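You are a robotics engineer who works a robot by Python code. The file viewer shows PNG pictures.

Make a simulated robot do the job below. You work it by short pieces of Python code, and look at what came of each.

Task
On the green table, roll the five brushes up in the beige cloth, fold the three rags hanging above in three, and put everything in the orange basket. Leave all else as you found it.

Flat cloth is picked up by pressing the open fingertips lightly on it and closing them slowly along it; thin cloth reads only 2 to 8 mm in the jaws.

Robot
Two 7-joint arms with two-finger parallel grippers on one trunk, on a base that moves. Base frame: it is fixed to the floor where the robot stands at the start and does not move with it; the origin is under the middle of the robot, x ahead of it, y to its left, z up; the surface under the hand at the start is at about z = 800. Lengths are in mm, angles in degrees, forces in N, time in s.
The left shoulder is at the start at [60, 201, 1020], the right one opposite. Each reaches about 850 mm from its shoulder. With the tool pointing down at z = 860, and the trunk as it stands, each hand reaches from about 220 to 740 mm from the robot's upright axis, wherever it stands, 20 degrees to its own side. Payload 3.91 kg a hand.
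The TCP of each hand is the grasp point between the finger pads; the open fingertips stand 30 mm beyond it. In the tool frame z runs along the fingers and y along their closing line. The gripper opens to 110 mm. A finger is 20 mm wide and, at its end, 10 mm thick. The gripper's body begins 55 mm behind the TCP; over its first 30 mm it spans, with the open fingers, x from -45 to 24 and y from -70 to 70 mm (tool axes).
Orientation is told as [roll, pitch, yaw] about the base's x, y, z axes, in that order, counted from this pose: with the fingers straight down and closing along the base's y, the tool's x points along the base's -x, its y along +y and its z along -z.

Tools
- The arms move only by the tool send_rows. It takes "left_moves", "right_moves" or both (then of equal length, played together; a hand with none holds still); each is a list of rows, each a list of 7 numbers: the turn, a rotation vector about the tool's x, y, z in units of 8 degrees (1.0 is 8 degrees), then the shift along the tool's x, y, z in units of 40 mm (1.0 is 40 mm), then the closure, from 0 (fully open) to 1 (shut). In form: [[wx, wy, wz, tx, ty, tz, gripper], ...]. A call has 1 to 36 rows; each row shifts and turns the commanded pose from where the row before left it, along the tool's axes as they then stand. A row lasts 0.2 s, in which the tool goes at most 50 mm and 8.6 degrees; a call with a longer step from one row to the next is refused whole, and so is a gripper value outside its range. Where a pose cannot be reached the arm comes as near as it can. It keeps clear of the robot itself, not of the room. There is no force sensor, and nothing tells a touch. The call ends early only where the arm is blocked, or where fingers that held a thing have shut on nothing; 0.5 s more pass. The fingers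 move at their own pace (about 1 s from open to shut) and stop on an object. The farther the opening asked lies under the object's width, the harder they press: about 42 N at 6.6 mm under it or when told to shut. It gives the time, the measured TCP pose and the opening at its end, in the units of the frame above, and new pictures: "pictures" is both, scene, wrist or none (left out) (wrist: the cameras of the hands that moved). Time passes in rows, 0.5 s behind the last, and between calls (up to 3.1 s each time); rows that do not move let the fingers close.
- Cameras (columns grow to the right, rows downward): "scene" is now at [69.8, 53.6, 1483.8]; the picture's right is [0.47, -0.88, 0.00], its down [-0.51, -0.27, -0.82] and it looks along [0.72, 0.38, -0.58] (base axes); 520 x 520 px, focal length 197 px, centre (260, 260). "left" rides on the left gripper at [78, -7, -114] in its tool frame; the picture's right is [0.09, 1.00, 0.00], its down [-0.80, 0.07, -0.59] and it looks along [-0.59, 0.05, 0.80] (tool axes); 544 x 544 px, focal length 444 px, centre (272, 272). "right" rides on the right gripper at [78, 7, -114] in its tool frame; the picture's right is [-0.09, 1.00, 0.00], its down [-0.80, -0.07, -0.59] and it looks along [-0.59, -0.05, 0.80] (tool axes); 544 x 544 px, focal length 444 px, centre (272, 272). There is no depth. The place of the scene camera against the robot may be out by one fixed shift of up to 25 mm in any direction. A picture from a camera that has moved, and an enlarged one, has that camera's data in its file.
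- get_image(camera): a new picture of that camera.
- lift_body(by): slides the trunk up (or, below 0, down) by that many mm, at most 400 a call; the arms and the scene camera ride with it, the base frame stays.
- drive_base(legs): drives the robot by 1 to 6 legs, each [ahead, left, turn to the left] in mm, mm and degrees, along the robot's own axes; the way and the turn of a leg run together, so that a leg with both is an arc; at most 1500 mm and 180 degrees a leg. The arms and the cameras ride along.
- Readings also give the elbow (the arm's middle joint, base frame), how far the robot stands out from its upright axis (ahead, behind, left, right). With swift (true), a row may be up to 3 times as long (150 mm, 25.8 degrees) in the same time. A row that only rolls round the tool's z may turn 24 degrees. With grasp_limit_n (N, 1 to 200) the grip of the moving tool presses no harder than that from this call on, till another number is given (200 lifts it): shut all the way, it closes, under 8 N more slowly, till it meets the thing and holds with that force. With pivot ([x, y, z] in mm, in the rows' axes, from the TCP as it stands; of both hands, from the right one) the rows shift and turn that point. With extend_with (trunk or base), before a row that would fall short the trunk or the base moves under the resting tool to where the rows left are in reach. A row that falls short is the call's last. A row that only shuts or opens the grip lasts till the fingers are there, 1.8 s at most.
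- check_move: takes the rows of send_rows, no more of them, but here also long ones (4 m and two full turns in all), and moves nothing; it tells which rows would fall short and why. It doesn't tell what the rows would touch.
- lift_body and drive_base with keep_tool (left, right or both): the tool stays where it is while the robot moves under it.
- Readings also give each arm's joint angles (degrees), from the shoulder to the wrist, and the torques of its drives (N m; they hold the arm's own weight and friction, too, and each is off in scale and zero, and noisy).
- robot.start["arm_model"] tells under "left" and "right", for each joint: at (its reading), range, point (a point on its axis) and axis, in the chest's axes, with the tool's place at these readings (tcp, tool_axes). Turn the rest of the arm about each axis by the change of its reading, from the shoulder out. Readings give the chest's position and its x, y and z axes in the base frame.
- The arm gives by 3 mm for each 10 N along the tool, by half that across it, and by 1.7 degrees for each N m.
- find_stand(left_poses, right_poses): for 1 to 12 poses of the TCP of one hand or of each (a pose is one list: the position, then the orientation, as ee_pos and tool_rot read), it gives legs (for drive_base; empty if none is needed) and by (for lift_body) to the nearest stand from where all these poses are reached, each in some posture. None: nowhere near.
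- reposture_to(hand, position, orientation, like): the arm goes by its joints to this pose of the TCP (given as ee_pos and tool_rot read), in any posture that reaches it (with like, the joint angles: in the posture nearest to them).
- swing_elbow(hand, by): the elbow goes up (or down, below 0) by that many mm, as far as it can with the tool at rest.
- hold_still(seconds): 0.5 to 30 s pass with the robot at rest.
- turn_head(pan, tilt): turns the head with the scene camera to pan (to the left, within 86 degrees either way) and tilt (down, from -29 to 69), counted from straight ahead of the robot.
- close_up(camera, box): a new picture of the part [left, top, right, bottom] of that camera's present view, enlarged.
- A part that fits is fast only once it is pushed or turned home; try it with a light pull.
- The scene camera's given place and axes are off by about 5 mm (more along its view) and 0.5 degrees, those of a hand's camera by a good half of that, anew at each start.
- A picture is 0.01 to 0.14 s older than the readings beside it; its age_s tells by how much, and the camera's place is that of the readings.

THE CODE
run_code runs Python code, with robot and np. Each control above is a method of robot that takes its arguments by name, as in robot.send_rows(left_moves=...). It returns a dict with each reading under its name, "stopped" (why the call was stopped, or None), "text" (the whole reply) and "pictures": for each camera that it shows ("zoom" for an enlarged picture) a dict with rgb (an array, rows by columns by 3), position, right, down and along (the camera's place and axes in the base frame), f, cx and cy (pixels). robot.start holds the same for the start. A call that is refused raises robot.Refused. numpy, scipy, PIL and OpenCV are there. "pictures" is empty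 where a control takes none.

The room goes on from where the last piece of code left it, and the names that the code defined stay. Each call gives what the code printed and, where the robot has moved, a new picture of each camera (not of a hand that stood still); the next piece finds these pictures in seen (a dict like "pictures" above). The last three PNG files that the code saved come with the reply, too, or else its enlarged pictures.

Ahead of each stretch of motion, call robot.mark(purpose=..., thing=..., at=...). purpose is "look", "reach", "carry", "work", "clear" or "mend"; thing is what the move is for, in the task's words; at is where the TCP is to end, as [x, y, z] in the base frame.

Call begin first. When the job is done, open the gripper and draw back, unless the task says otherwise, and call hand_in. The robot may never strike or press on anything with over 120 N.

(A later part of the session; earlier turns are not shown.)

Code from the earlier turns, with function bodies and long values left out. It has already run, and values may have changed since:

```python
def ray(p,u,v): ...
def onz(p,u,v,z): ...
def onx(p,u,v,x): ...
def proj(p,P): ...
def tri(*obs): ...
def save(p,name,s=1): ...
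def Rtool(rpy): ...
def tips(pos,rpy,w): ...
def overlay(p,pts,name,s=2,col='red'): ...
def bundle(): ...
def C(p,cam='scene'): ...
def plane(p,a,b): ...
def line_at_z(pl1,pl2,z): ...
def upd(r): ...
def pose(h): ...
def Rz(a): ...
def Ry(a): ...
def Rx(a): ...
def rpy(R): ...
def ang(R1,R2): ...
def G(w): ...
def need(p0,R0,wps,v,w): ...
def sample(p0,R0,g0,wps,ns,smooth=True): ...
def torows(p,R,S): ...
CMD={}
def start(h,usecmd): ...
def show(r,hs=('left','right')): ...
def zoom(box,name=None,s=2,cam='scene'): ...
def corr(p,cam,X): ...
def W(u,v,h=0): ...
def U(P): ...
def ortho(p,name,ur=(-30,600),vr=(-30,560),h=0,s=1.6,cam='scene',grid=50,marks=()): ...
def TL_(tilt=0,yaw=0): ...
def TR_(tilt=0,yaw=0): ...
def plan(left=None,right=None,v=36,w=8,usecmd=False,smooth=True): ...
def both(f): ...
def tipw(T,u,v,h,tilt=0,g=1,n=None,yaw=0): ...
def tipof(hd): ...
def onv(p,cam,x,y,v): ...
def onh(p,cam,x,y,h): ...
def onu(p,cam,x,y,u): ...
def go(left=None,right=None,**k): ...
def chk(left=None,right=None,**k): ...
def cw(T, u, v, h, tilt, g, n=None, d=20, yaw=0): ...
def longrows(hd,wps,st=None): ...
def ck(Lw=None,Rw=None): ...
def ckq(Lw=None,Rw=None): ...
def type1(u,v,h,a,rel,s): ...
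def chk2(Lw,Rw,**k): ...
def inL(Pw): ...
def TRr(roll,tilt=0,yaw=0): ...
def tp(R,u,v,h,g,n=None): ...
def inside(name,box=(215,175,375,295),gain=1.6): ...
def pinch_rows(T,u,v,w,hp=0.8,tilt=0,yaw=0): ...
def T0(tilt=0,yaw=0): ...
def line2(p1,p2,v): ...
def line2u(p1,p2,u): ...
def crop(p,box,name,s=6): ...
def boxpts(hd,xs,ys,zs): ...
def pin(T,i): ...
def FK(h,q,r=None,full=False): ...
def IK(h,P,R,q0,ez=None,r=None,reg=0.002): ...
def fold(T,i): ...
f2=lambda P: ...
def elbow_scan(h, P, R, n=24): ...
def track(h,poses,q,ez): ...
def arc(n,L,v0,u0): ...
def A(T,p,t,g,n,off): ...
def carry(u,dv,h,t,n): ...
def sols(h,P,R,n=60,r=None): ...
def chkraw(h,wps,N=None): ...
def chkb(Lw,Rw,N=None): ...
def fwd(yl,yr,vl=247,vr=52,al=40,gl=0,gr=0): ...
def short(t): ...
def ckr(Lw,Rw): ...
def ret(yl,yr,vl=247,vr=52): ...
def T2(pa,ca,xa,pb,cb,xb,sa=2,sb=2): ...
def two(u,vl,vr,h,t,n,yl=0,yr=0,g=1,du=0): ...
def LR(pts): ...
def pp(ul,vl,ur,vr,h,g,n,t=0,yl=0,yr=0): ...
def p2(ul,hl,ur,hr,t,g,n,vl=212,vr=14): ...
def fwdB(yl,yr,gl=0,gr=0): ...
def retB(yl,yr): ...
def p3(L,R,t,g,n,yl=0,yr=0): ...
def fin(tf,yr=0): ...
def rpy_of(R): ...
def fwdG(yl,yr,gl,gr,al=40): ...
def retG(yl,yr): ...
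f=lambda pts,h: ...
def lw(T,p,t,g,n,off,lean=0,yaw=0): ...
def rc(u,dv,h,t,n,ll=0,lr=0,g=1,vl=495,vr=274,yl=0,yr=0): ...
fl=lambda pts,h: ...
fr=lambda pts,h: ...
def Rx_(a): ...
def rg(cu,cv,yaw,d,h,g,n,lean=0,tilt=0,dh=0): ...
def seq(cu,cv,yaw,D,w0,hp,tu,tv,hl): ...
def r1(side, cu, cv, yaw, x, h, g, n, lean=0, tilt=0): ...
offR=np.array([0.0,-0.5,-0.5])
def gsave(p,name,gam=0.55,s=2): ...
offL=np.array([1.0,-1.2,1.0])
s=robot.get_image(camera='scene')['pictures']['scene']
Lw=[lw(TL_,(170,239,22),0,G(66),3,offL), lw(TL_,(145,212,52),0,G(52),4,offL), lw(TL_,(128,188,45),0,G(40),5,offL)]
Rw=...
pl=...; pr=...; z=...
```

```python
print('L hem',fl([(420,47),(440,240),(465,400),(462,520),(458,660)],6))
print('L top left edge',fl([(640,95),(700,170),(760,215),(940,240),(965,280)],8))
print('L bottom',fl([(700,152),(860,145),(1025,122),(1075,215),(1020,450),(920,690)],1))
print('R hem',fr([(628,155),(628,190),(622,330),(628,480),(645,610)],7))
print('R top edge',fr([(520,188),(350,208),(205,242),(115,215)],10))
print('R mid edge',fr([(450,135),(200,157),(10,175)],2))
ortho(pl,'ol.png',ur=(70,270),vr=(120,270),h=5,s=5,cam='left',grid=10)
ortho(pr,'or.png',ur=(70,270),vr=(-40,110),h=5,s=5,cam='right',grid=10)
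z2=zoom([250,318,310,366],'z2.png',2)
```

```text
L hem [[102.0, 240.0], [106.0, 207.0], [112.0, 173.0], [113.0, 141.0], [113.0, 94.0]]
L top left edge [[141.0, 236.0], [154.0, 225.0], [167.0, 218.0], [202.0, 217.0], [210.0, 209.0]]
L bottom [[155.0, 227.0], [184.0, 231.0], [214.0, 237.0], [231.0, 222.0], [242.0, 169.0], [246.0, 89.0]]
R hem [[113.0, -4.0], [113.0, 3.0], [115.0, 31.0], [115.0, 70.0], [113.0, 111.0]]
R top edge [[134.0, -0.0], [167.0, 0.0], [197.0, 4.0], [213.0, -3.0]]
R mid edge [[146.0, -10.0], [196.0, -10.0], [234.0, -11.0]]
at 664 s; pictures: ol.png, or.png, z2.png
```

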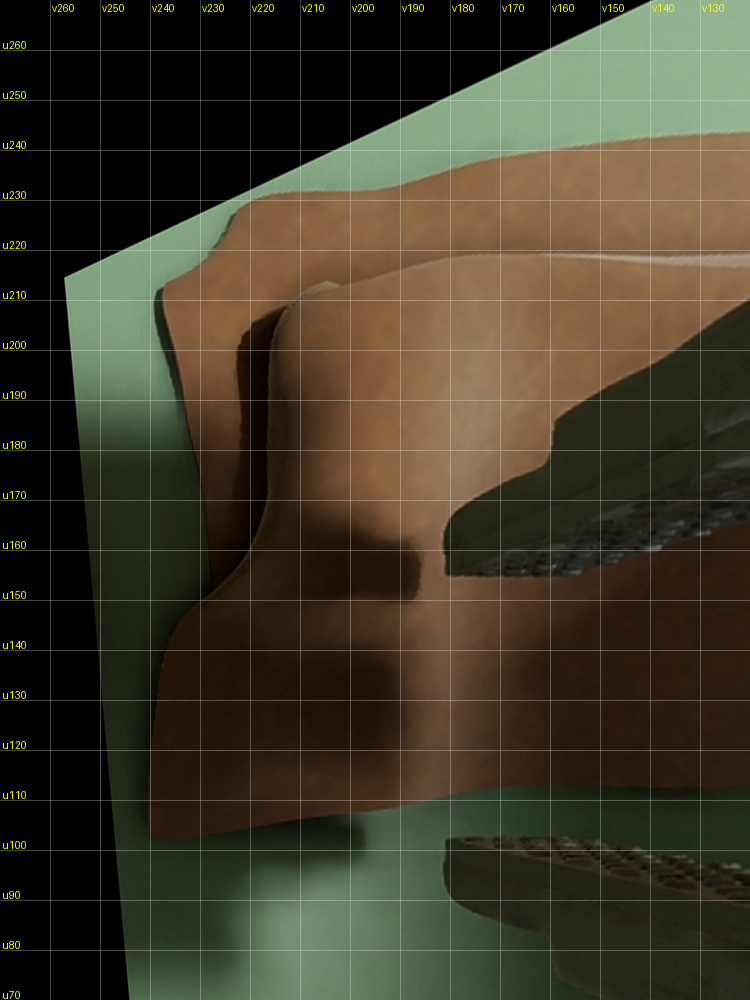

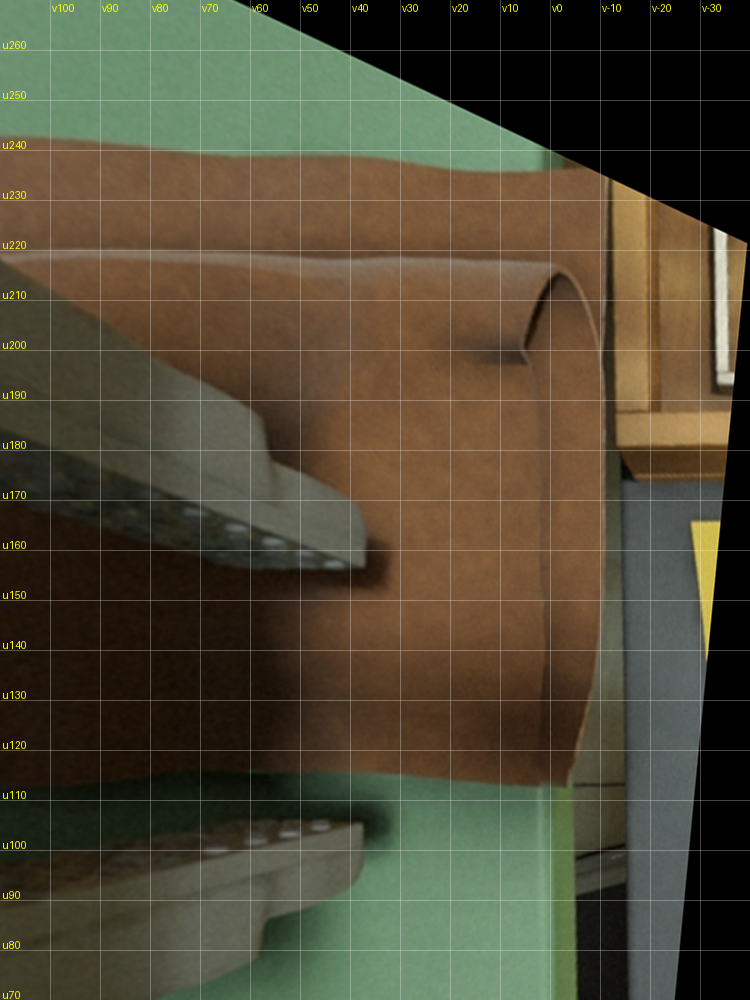

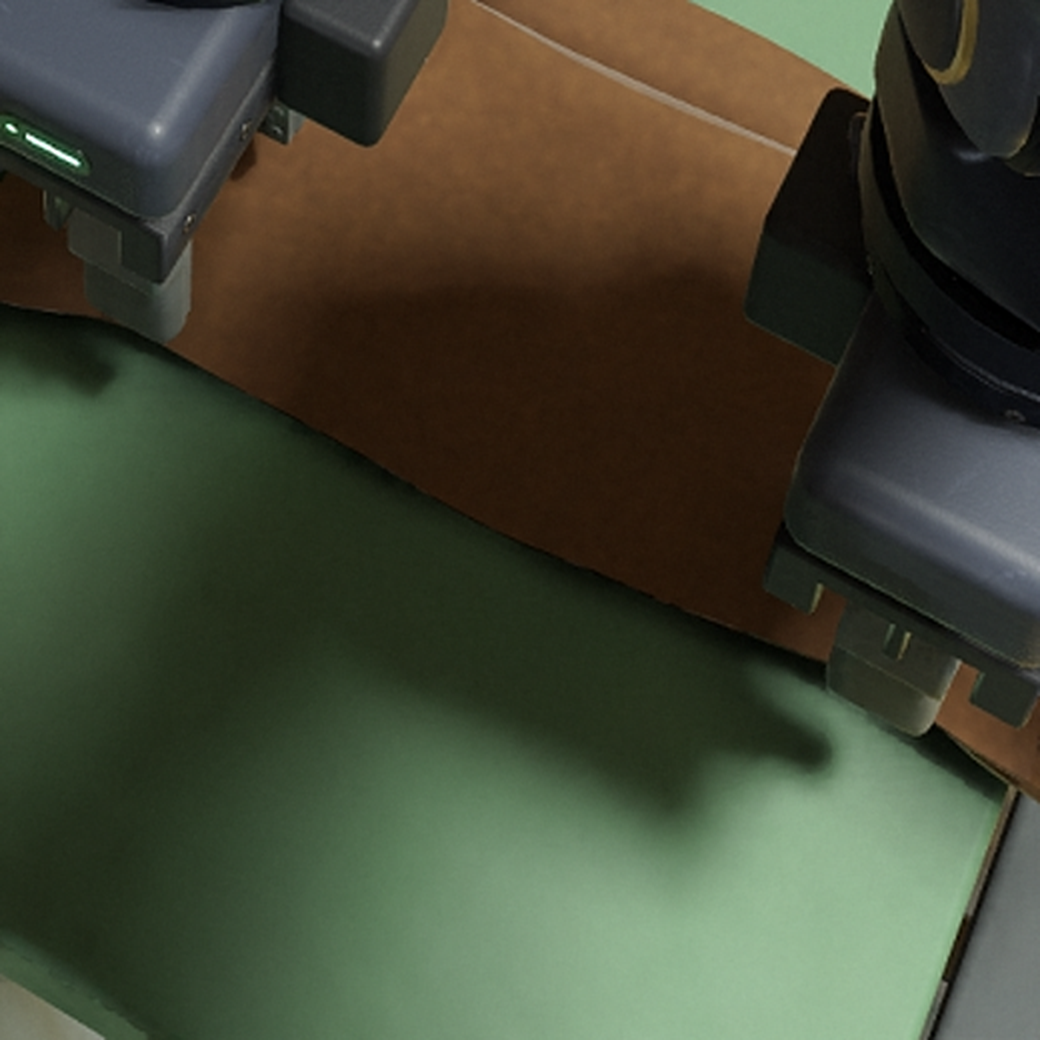

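```python
t=-4
Lw=[lw(TL_,(127.5,186,16),t,G(46),4,offL), lw(TL_,(127.5,186,1),t,G(46),4,offL), lw(TL_,(127.5,186,1),t,G(46),1,offL)]
Rw=[lw(TR_,(126,28,16),t,G(33),4,offR), lw(TR_,(126,28,1),t,G(33),4,offR), lw(TR_,(126,28,1),t,G(33),1,offR)]
robot.mark(purpose='reach',thing='brown rag',at=list(map(float,Lw[-1][0])))
r=go(Lw,Rw,pictures='both',grasp_limit_n=40)
pl=r['pictures']['left']; pr=r['pictures']['right']
gsave(pl,'l.png',0.6); gsave(pr,'r.png',0.7)
z=zoom([245,310,311,370]);gsave(z,'z.png',0.7)
print(tipof('left'),tipof('right'))
```

```text
left err [-0.7 -0.2  4.5] ang 0.5
right err [-0.2  0.   2.8] ang 0.2
t 665.7 stopped None
left [519.3, 448.9, 891.9] [3.6, 0.2, -94.7] w 44.6 q [18.6, 53.7, 38.7, 120.9, -81.3, 50.6, -23.9] tq [-3.89, -7.7, 2.33, -0.56, 0.03, -0.62, -0.05] elb [414.0, 676.0, 1289.0]
right [506.6, 291.0, 891.7] [-3.8, 0.1, 85.3] w 32.9 q [-52.7, 54.2, -28.9, 122.9, 12.8, 15.7, -55.0] tq [-2.91, -9.81, -0.18, -3.14, 0.09, -0.49, -0.01] elb [400.0, 250.0, 1392.0]
[125.6 187.    4.5] [125.7  28.5   4.3]
at 666 s; pictures: scene, right, left, l.png, r.png, z.png
```

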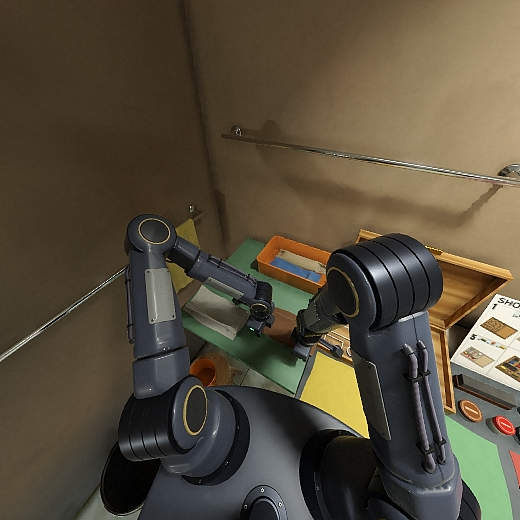

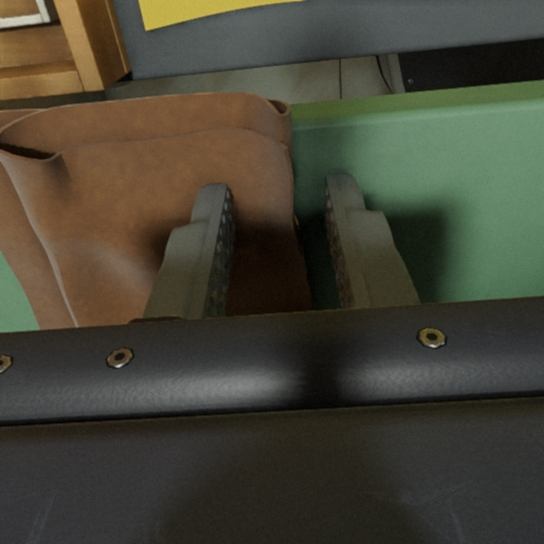

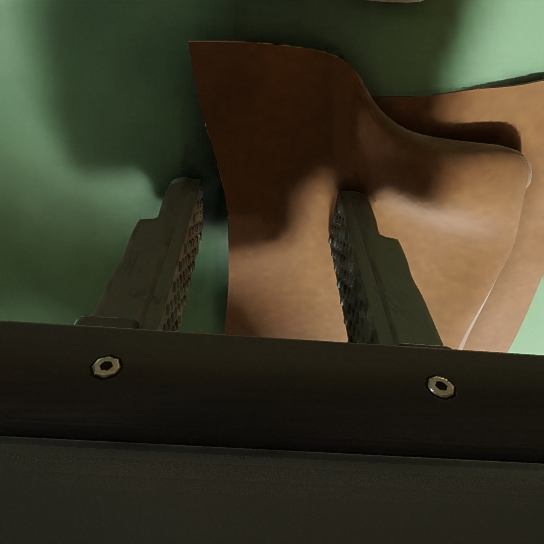

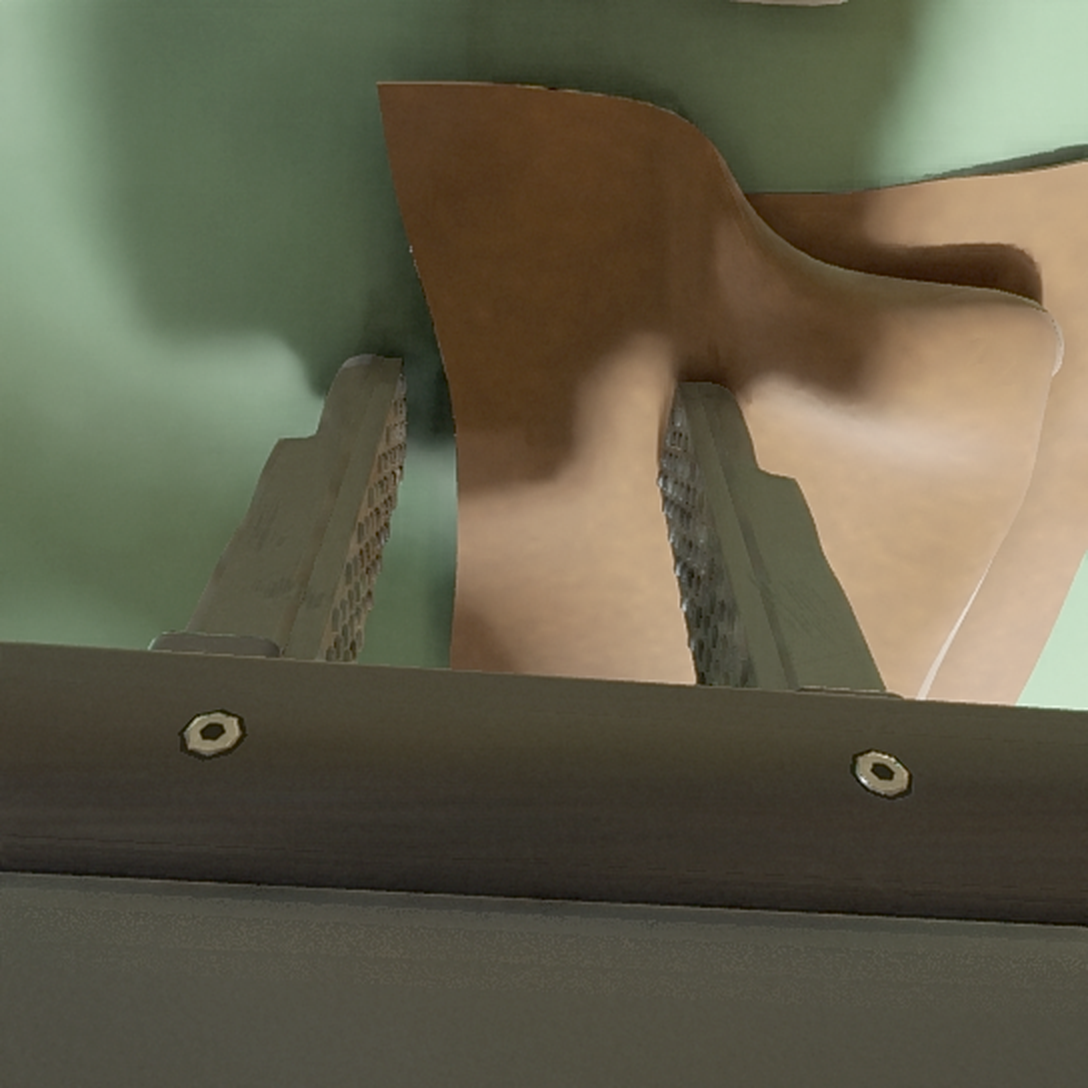

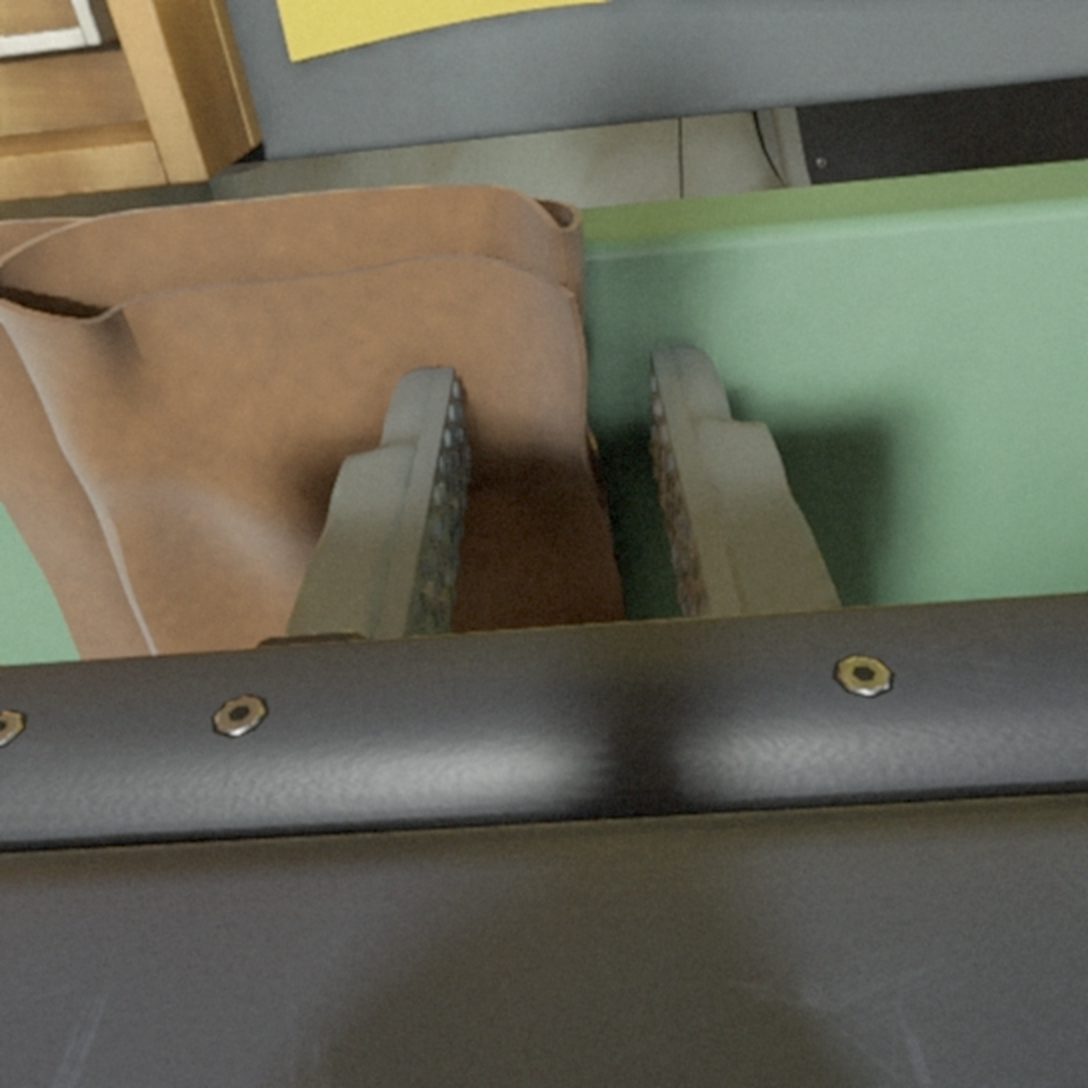

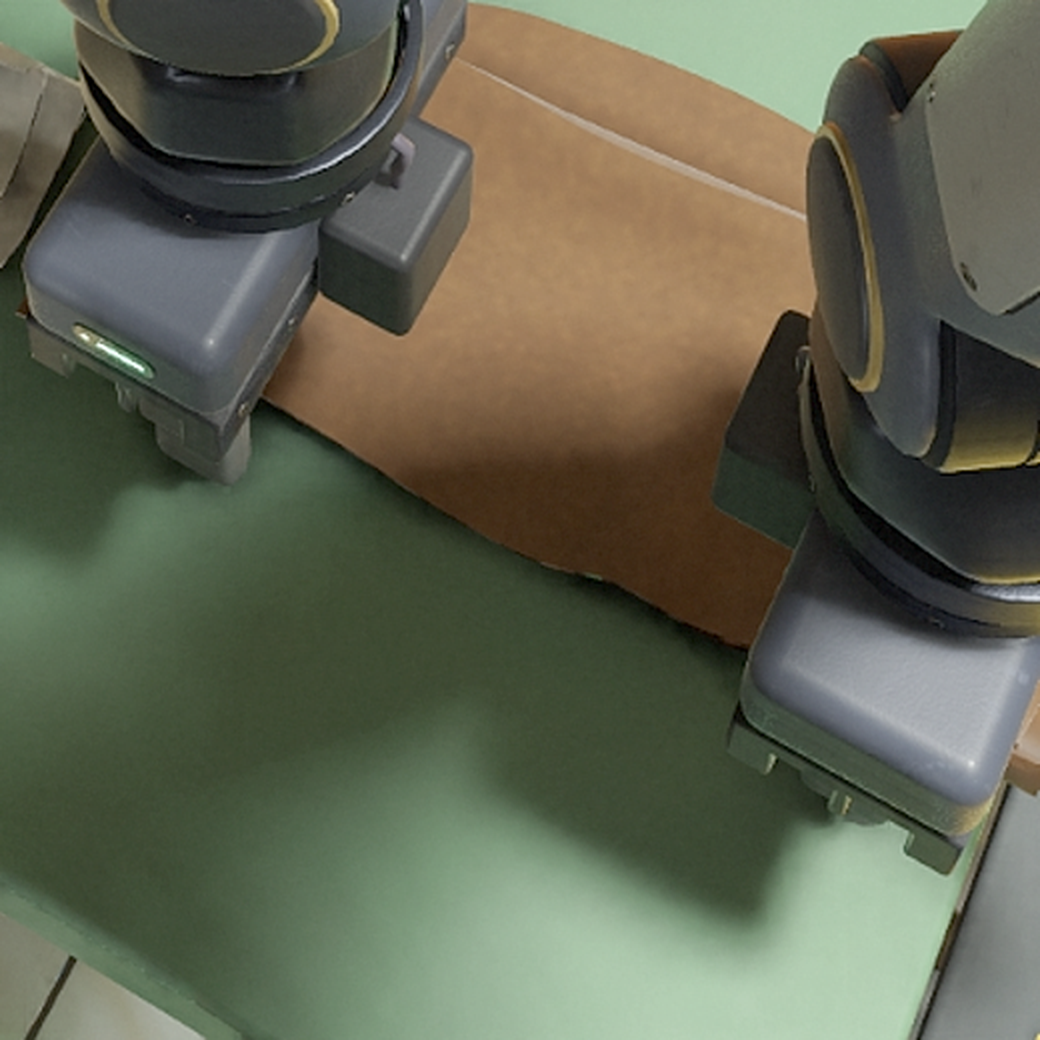

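```python
Lw=[];Rw=[]
for k,(wl,wr) in enumerate([(37,27),(28,21),(19,15),(10,9)]):
    cl=127.5+(46-wl)*0.39; cr=126+(33-wr)*0.32
    Lw.append(lw(TL_,(cl,186,1),t,G(wl),2,offL)); Rw.append(lw(TR_,(cr,28,1),t,G(wr),2,offR))
Lw.append(lw(TL_,(142.5,186,1),t,1,2,offL)); Rw.append(lw(TR_,(134,28,1),t,1,2,offR))
Lw.append(lw(TL_,(142.5,186,1),t,1,2,offL)); Rw.append(lw(TR_,(134,28,1),t,1,2,offR))
robot.mark(purpose='reach',thing='brown rag',at=list(map(float,Lw[-1][0])))
r=go(Lw,Rw,pictures='both')
pl=r['pictures']['left']; pr=r['pictures']['right']
gsave(pl,'l.png',0.6); gsave(pr,'r.png',0.7)
z=zoom([245,300,315,370]);gsave(z,'z.png',0.7)
print(tipof('left'),tipof('right'))
```

```text
left err [-1.5 -1.1  4.7] ang 0.5
right err [-0.4  0.9  4. ] ang 0.1
t 673.1 stopped None
left [533.5, 446.8, 892.1] [4.2, 0.3, -94.9] w 3.0 q [18.4, 55.0, 39.4, 118.3, -81.3, 51.7, -25.4] tq [-3.0, -10.0, 1.58, -2.32, -0.5, -0.07, -0.02] elb [419.0, 676.0, 1283.0]
right [514.4, 291.2, 892.9] [-4.0, -0.1, 85.4] w 7.1 q [-51.8, 54.1, -29.1, 121.9, 12.2, 16.3, -55.4] tq [-1.84, -8.65, -1.53, -1.78, -0.12, -0.23, -0.03] elb [403.0, 248.0, 1391.0]
[140.2 186.1   4.7] [133.6  29.4   5.5]
at 673 s; pictures: scene, right, left, l.png, r.png, z.png
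```

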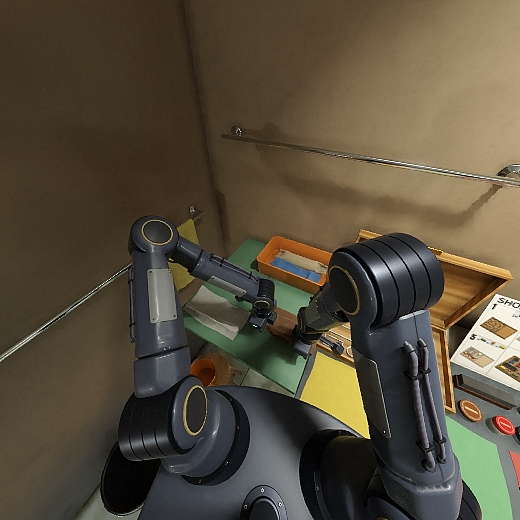

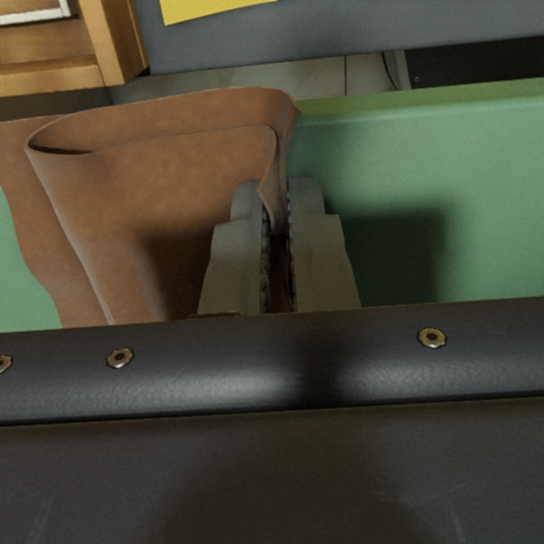

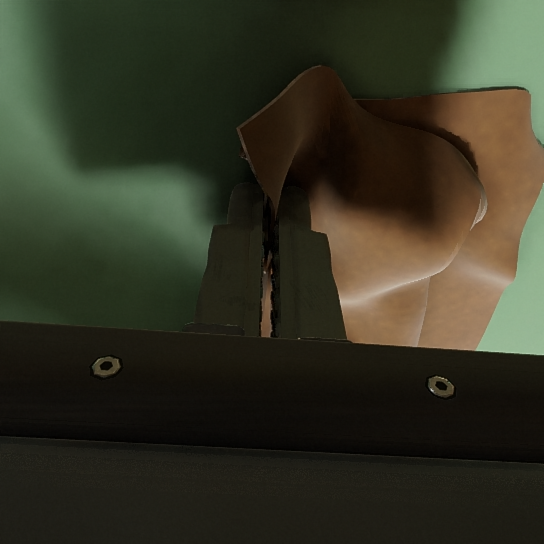

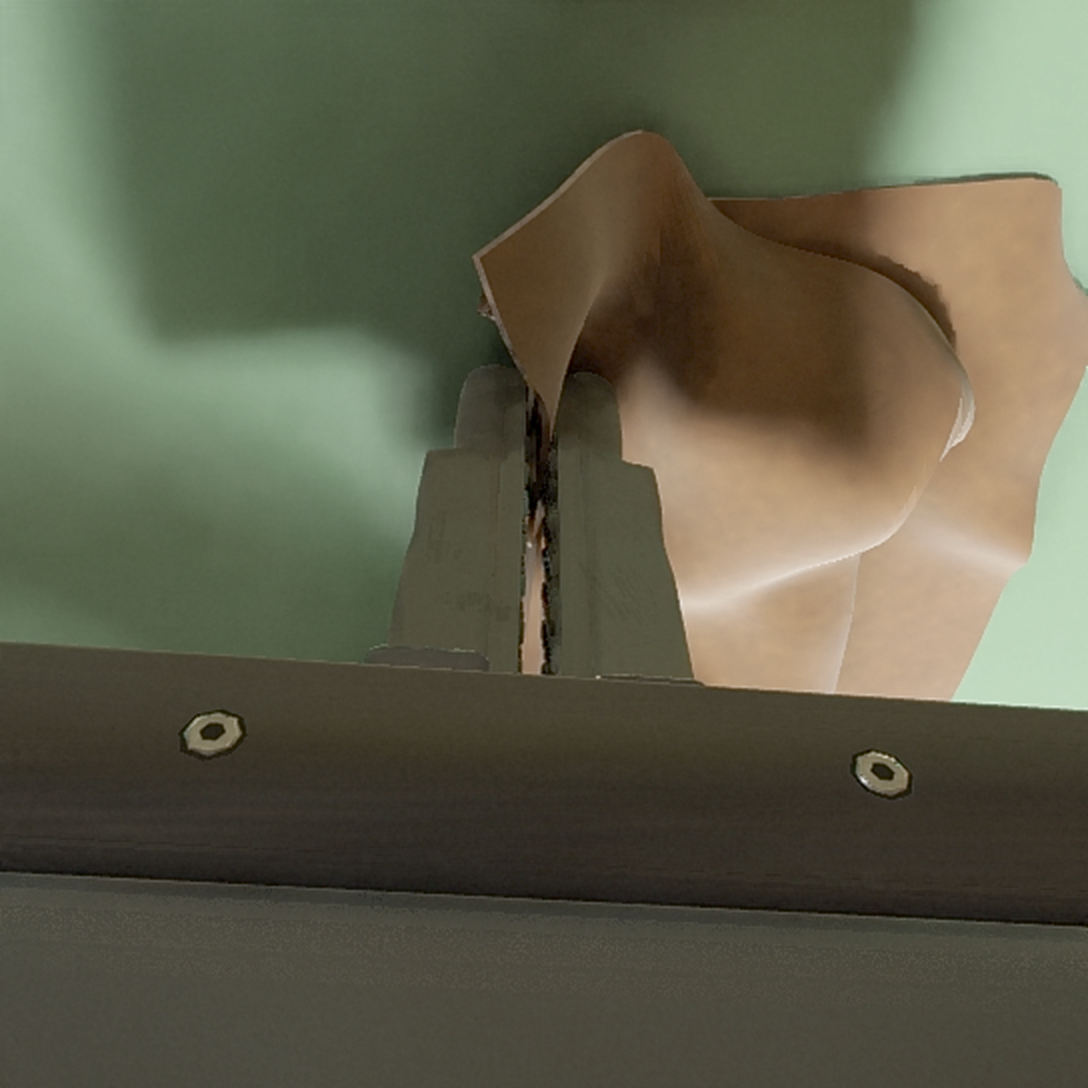

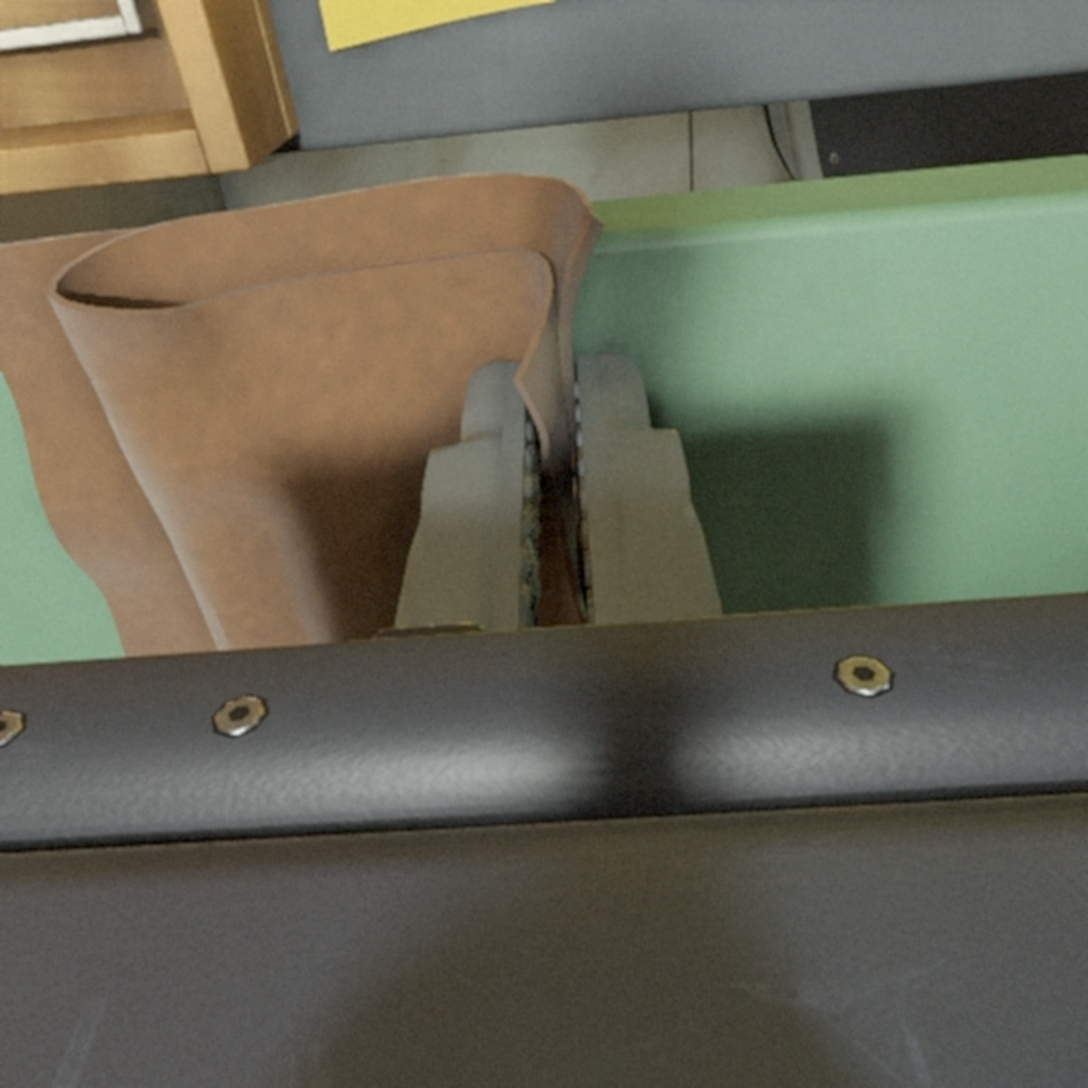

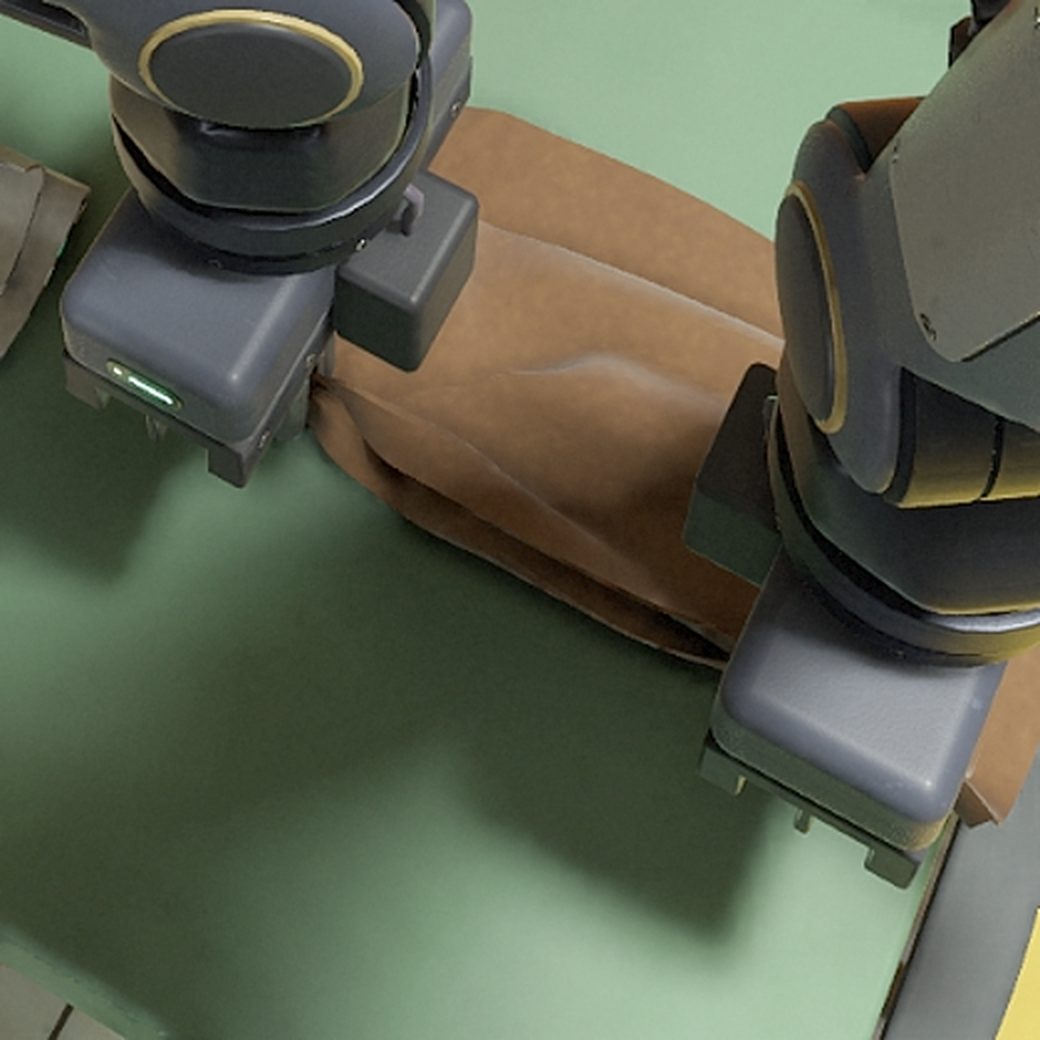

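```python
Lw=[lw(TL_,(143,186,12),t,1,3,offL), lw(TL_,(155,186,60),t,1,7,offL)]
Rw=[lw(TR_,(135,28,12),t,1,3,offR), lw(TR_,(150,28,60),t,1,7,offR)]
robot.mark(purpose='carry',thing='brown rag',at=list(map(float,Lw[-1][0])))
r=go(Lw,Rw,pictures='both')
pl=r['pictures']['left']; pr=r['pictures']['right']
gsave(pl,'l.png',0.6); gsave(pr,'r.png',0.7)
z=zoom([240,285,325,370]);gsave(z,'z.png',0.7)
print(tipof('left'),tipof('right'))
```

```text
left err [-0.5 -1.4  0.8] ang 0.5
right err [0.3 0.2 0.5] ang 0.2
t 675.6 stopped None
left [546.9, 445.5, 947.2] [4.1, 0.4, -94.8] w 3.0 q [18.5, 48.4, 45.5, 116.0, -70.3, 56.9, -32.7] tq [-4.39, -11.86, 4.24, -2.81, -0.17, 0.07, 0.0] elb [396.0, 675.0, 1314.0]
right [531.0, 289.2, 948.4] [-3.8, 0.0, 85.4] w 2.8 q [-57.5, 46.3, -36.3, 119.8, 11.3, 27.7, -56.9] tq [-3.59, -10.6, -1.22, -3.82, -0.15, 0.13, -0.04] elb [370.0, 221.0, 1421.0]
[153.6 185.9  59.8] [150.2  28.7  61. ]
at 676 s; pictures: scene, right, left, l.png, r.png, z.png
```

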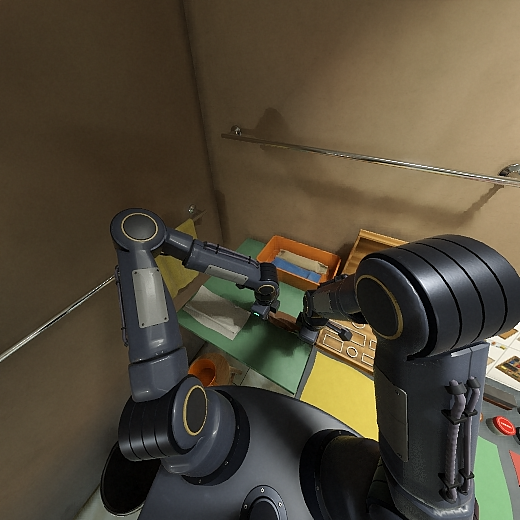

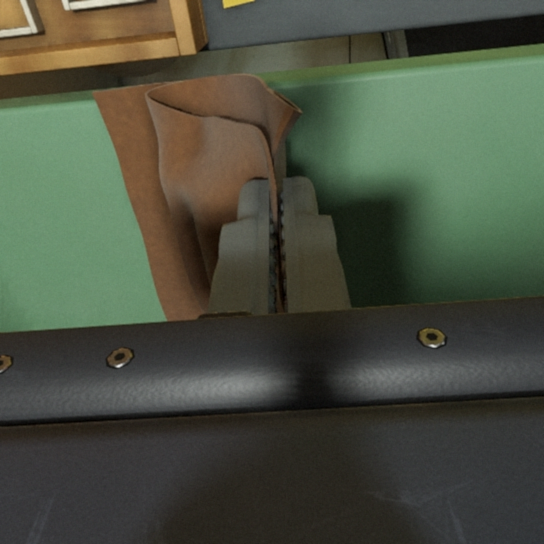

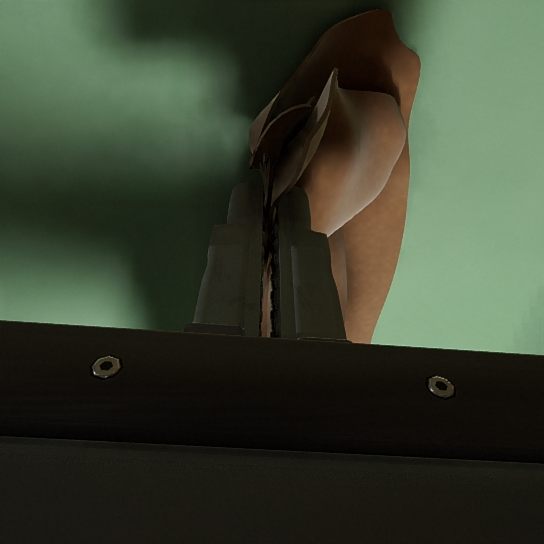

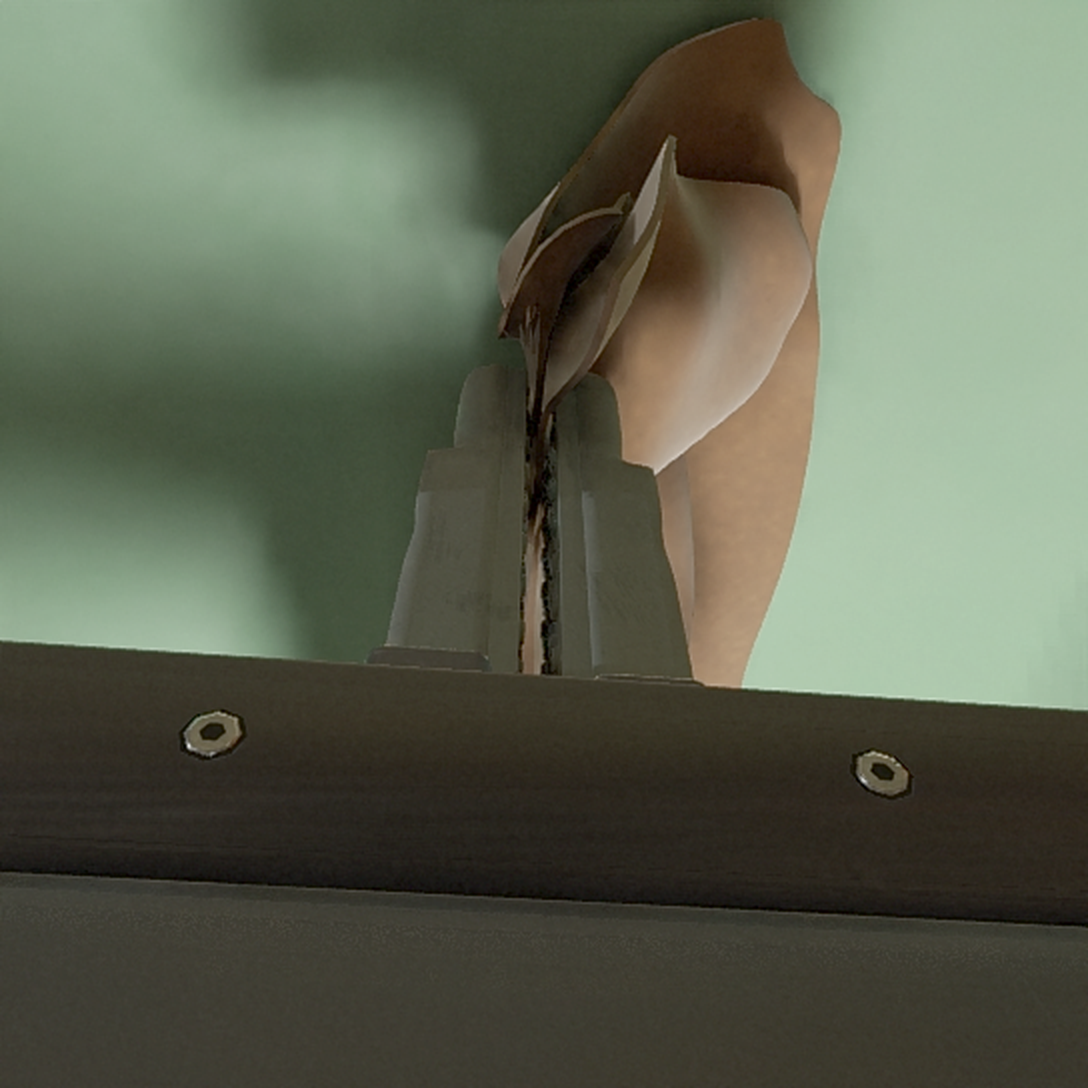

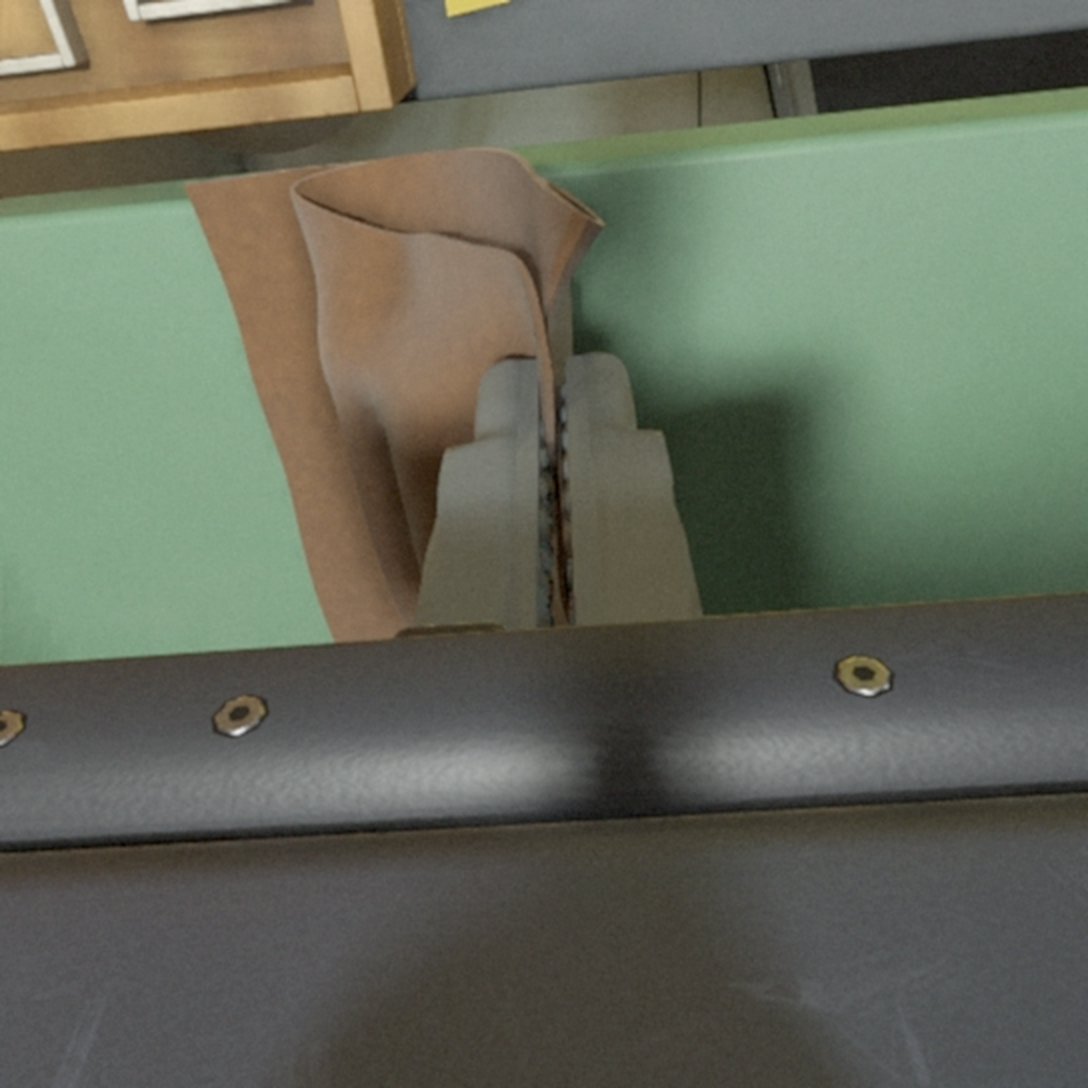

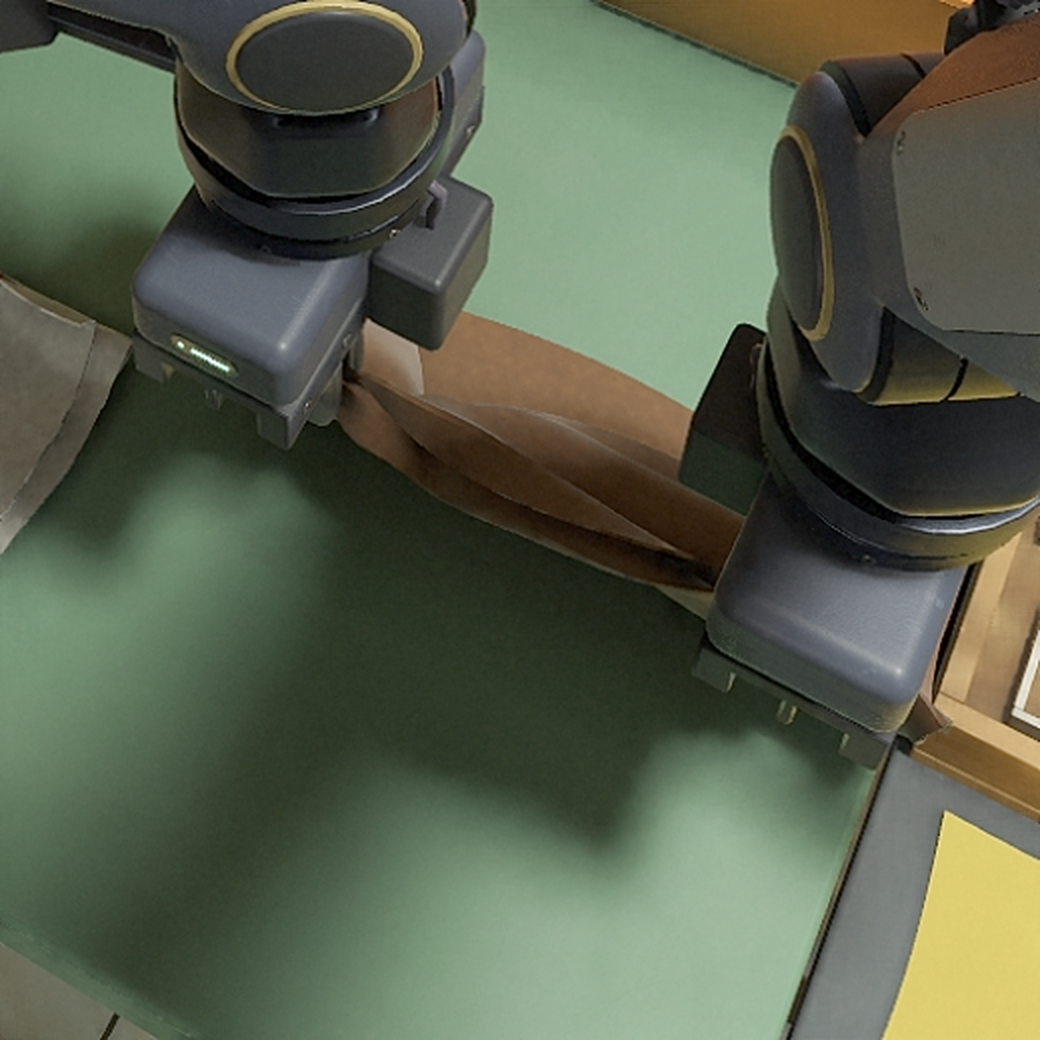

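```python
z=zoom([250,220,340,310],'zb.png',2)
ortho(z,'ob.png',ur=(340,590),vr=(0,380),h=25,s=2.8,grid=25)
def b2(u,h,t,n,dv=0,g=1,du=2.5,sp=0):
    return lw(TL_,(u+du,186+dv+sp/2,h),t,g,n,offL),lw(TR_,(u-du,28+dv-sp/2,h),t,g,n,offR)
pts=[b2(185,120,-4,7,8),b2(235,185,-6,6,30),b2(320,225,-10,6,60),b2(430,228,-22,7,75),b2(508,205,-35,7,75)]
Lw,Rw=LR(pts); print(ckr(Lw,Rw))
```

```text
(33, 'every row is in reach')
at 676 s; pictures: scene, zb.png, ob.png
```

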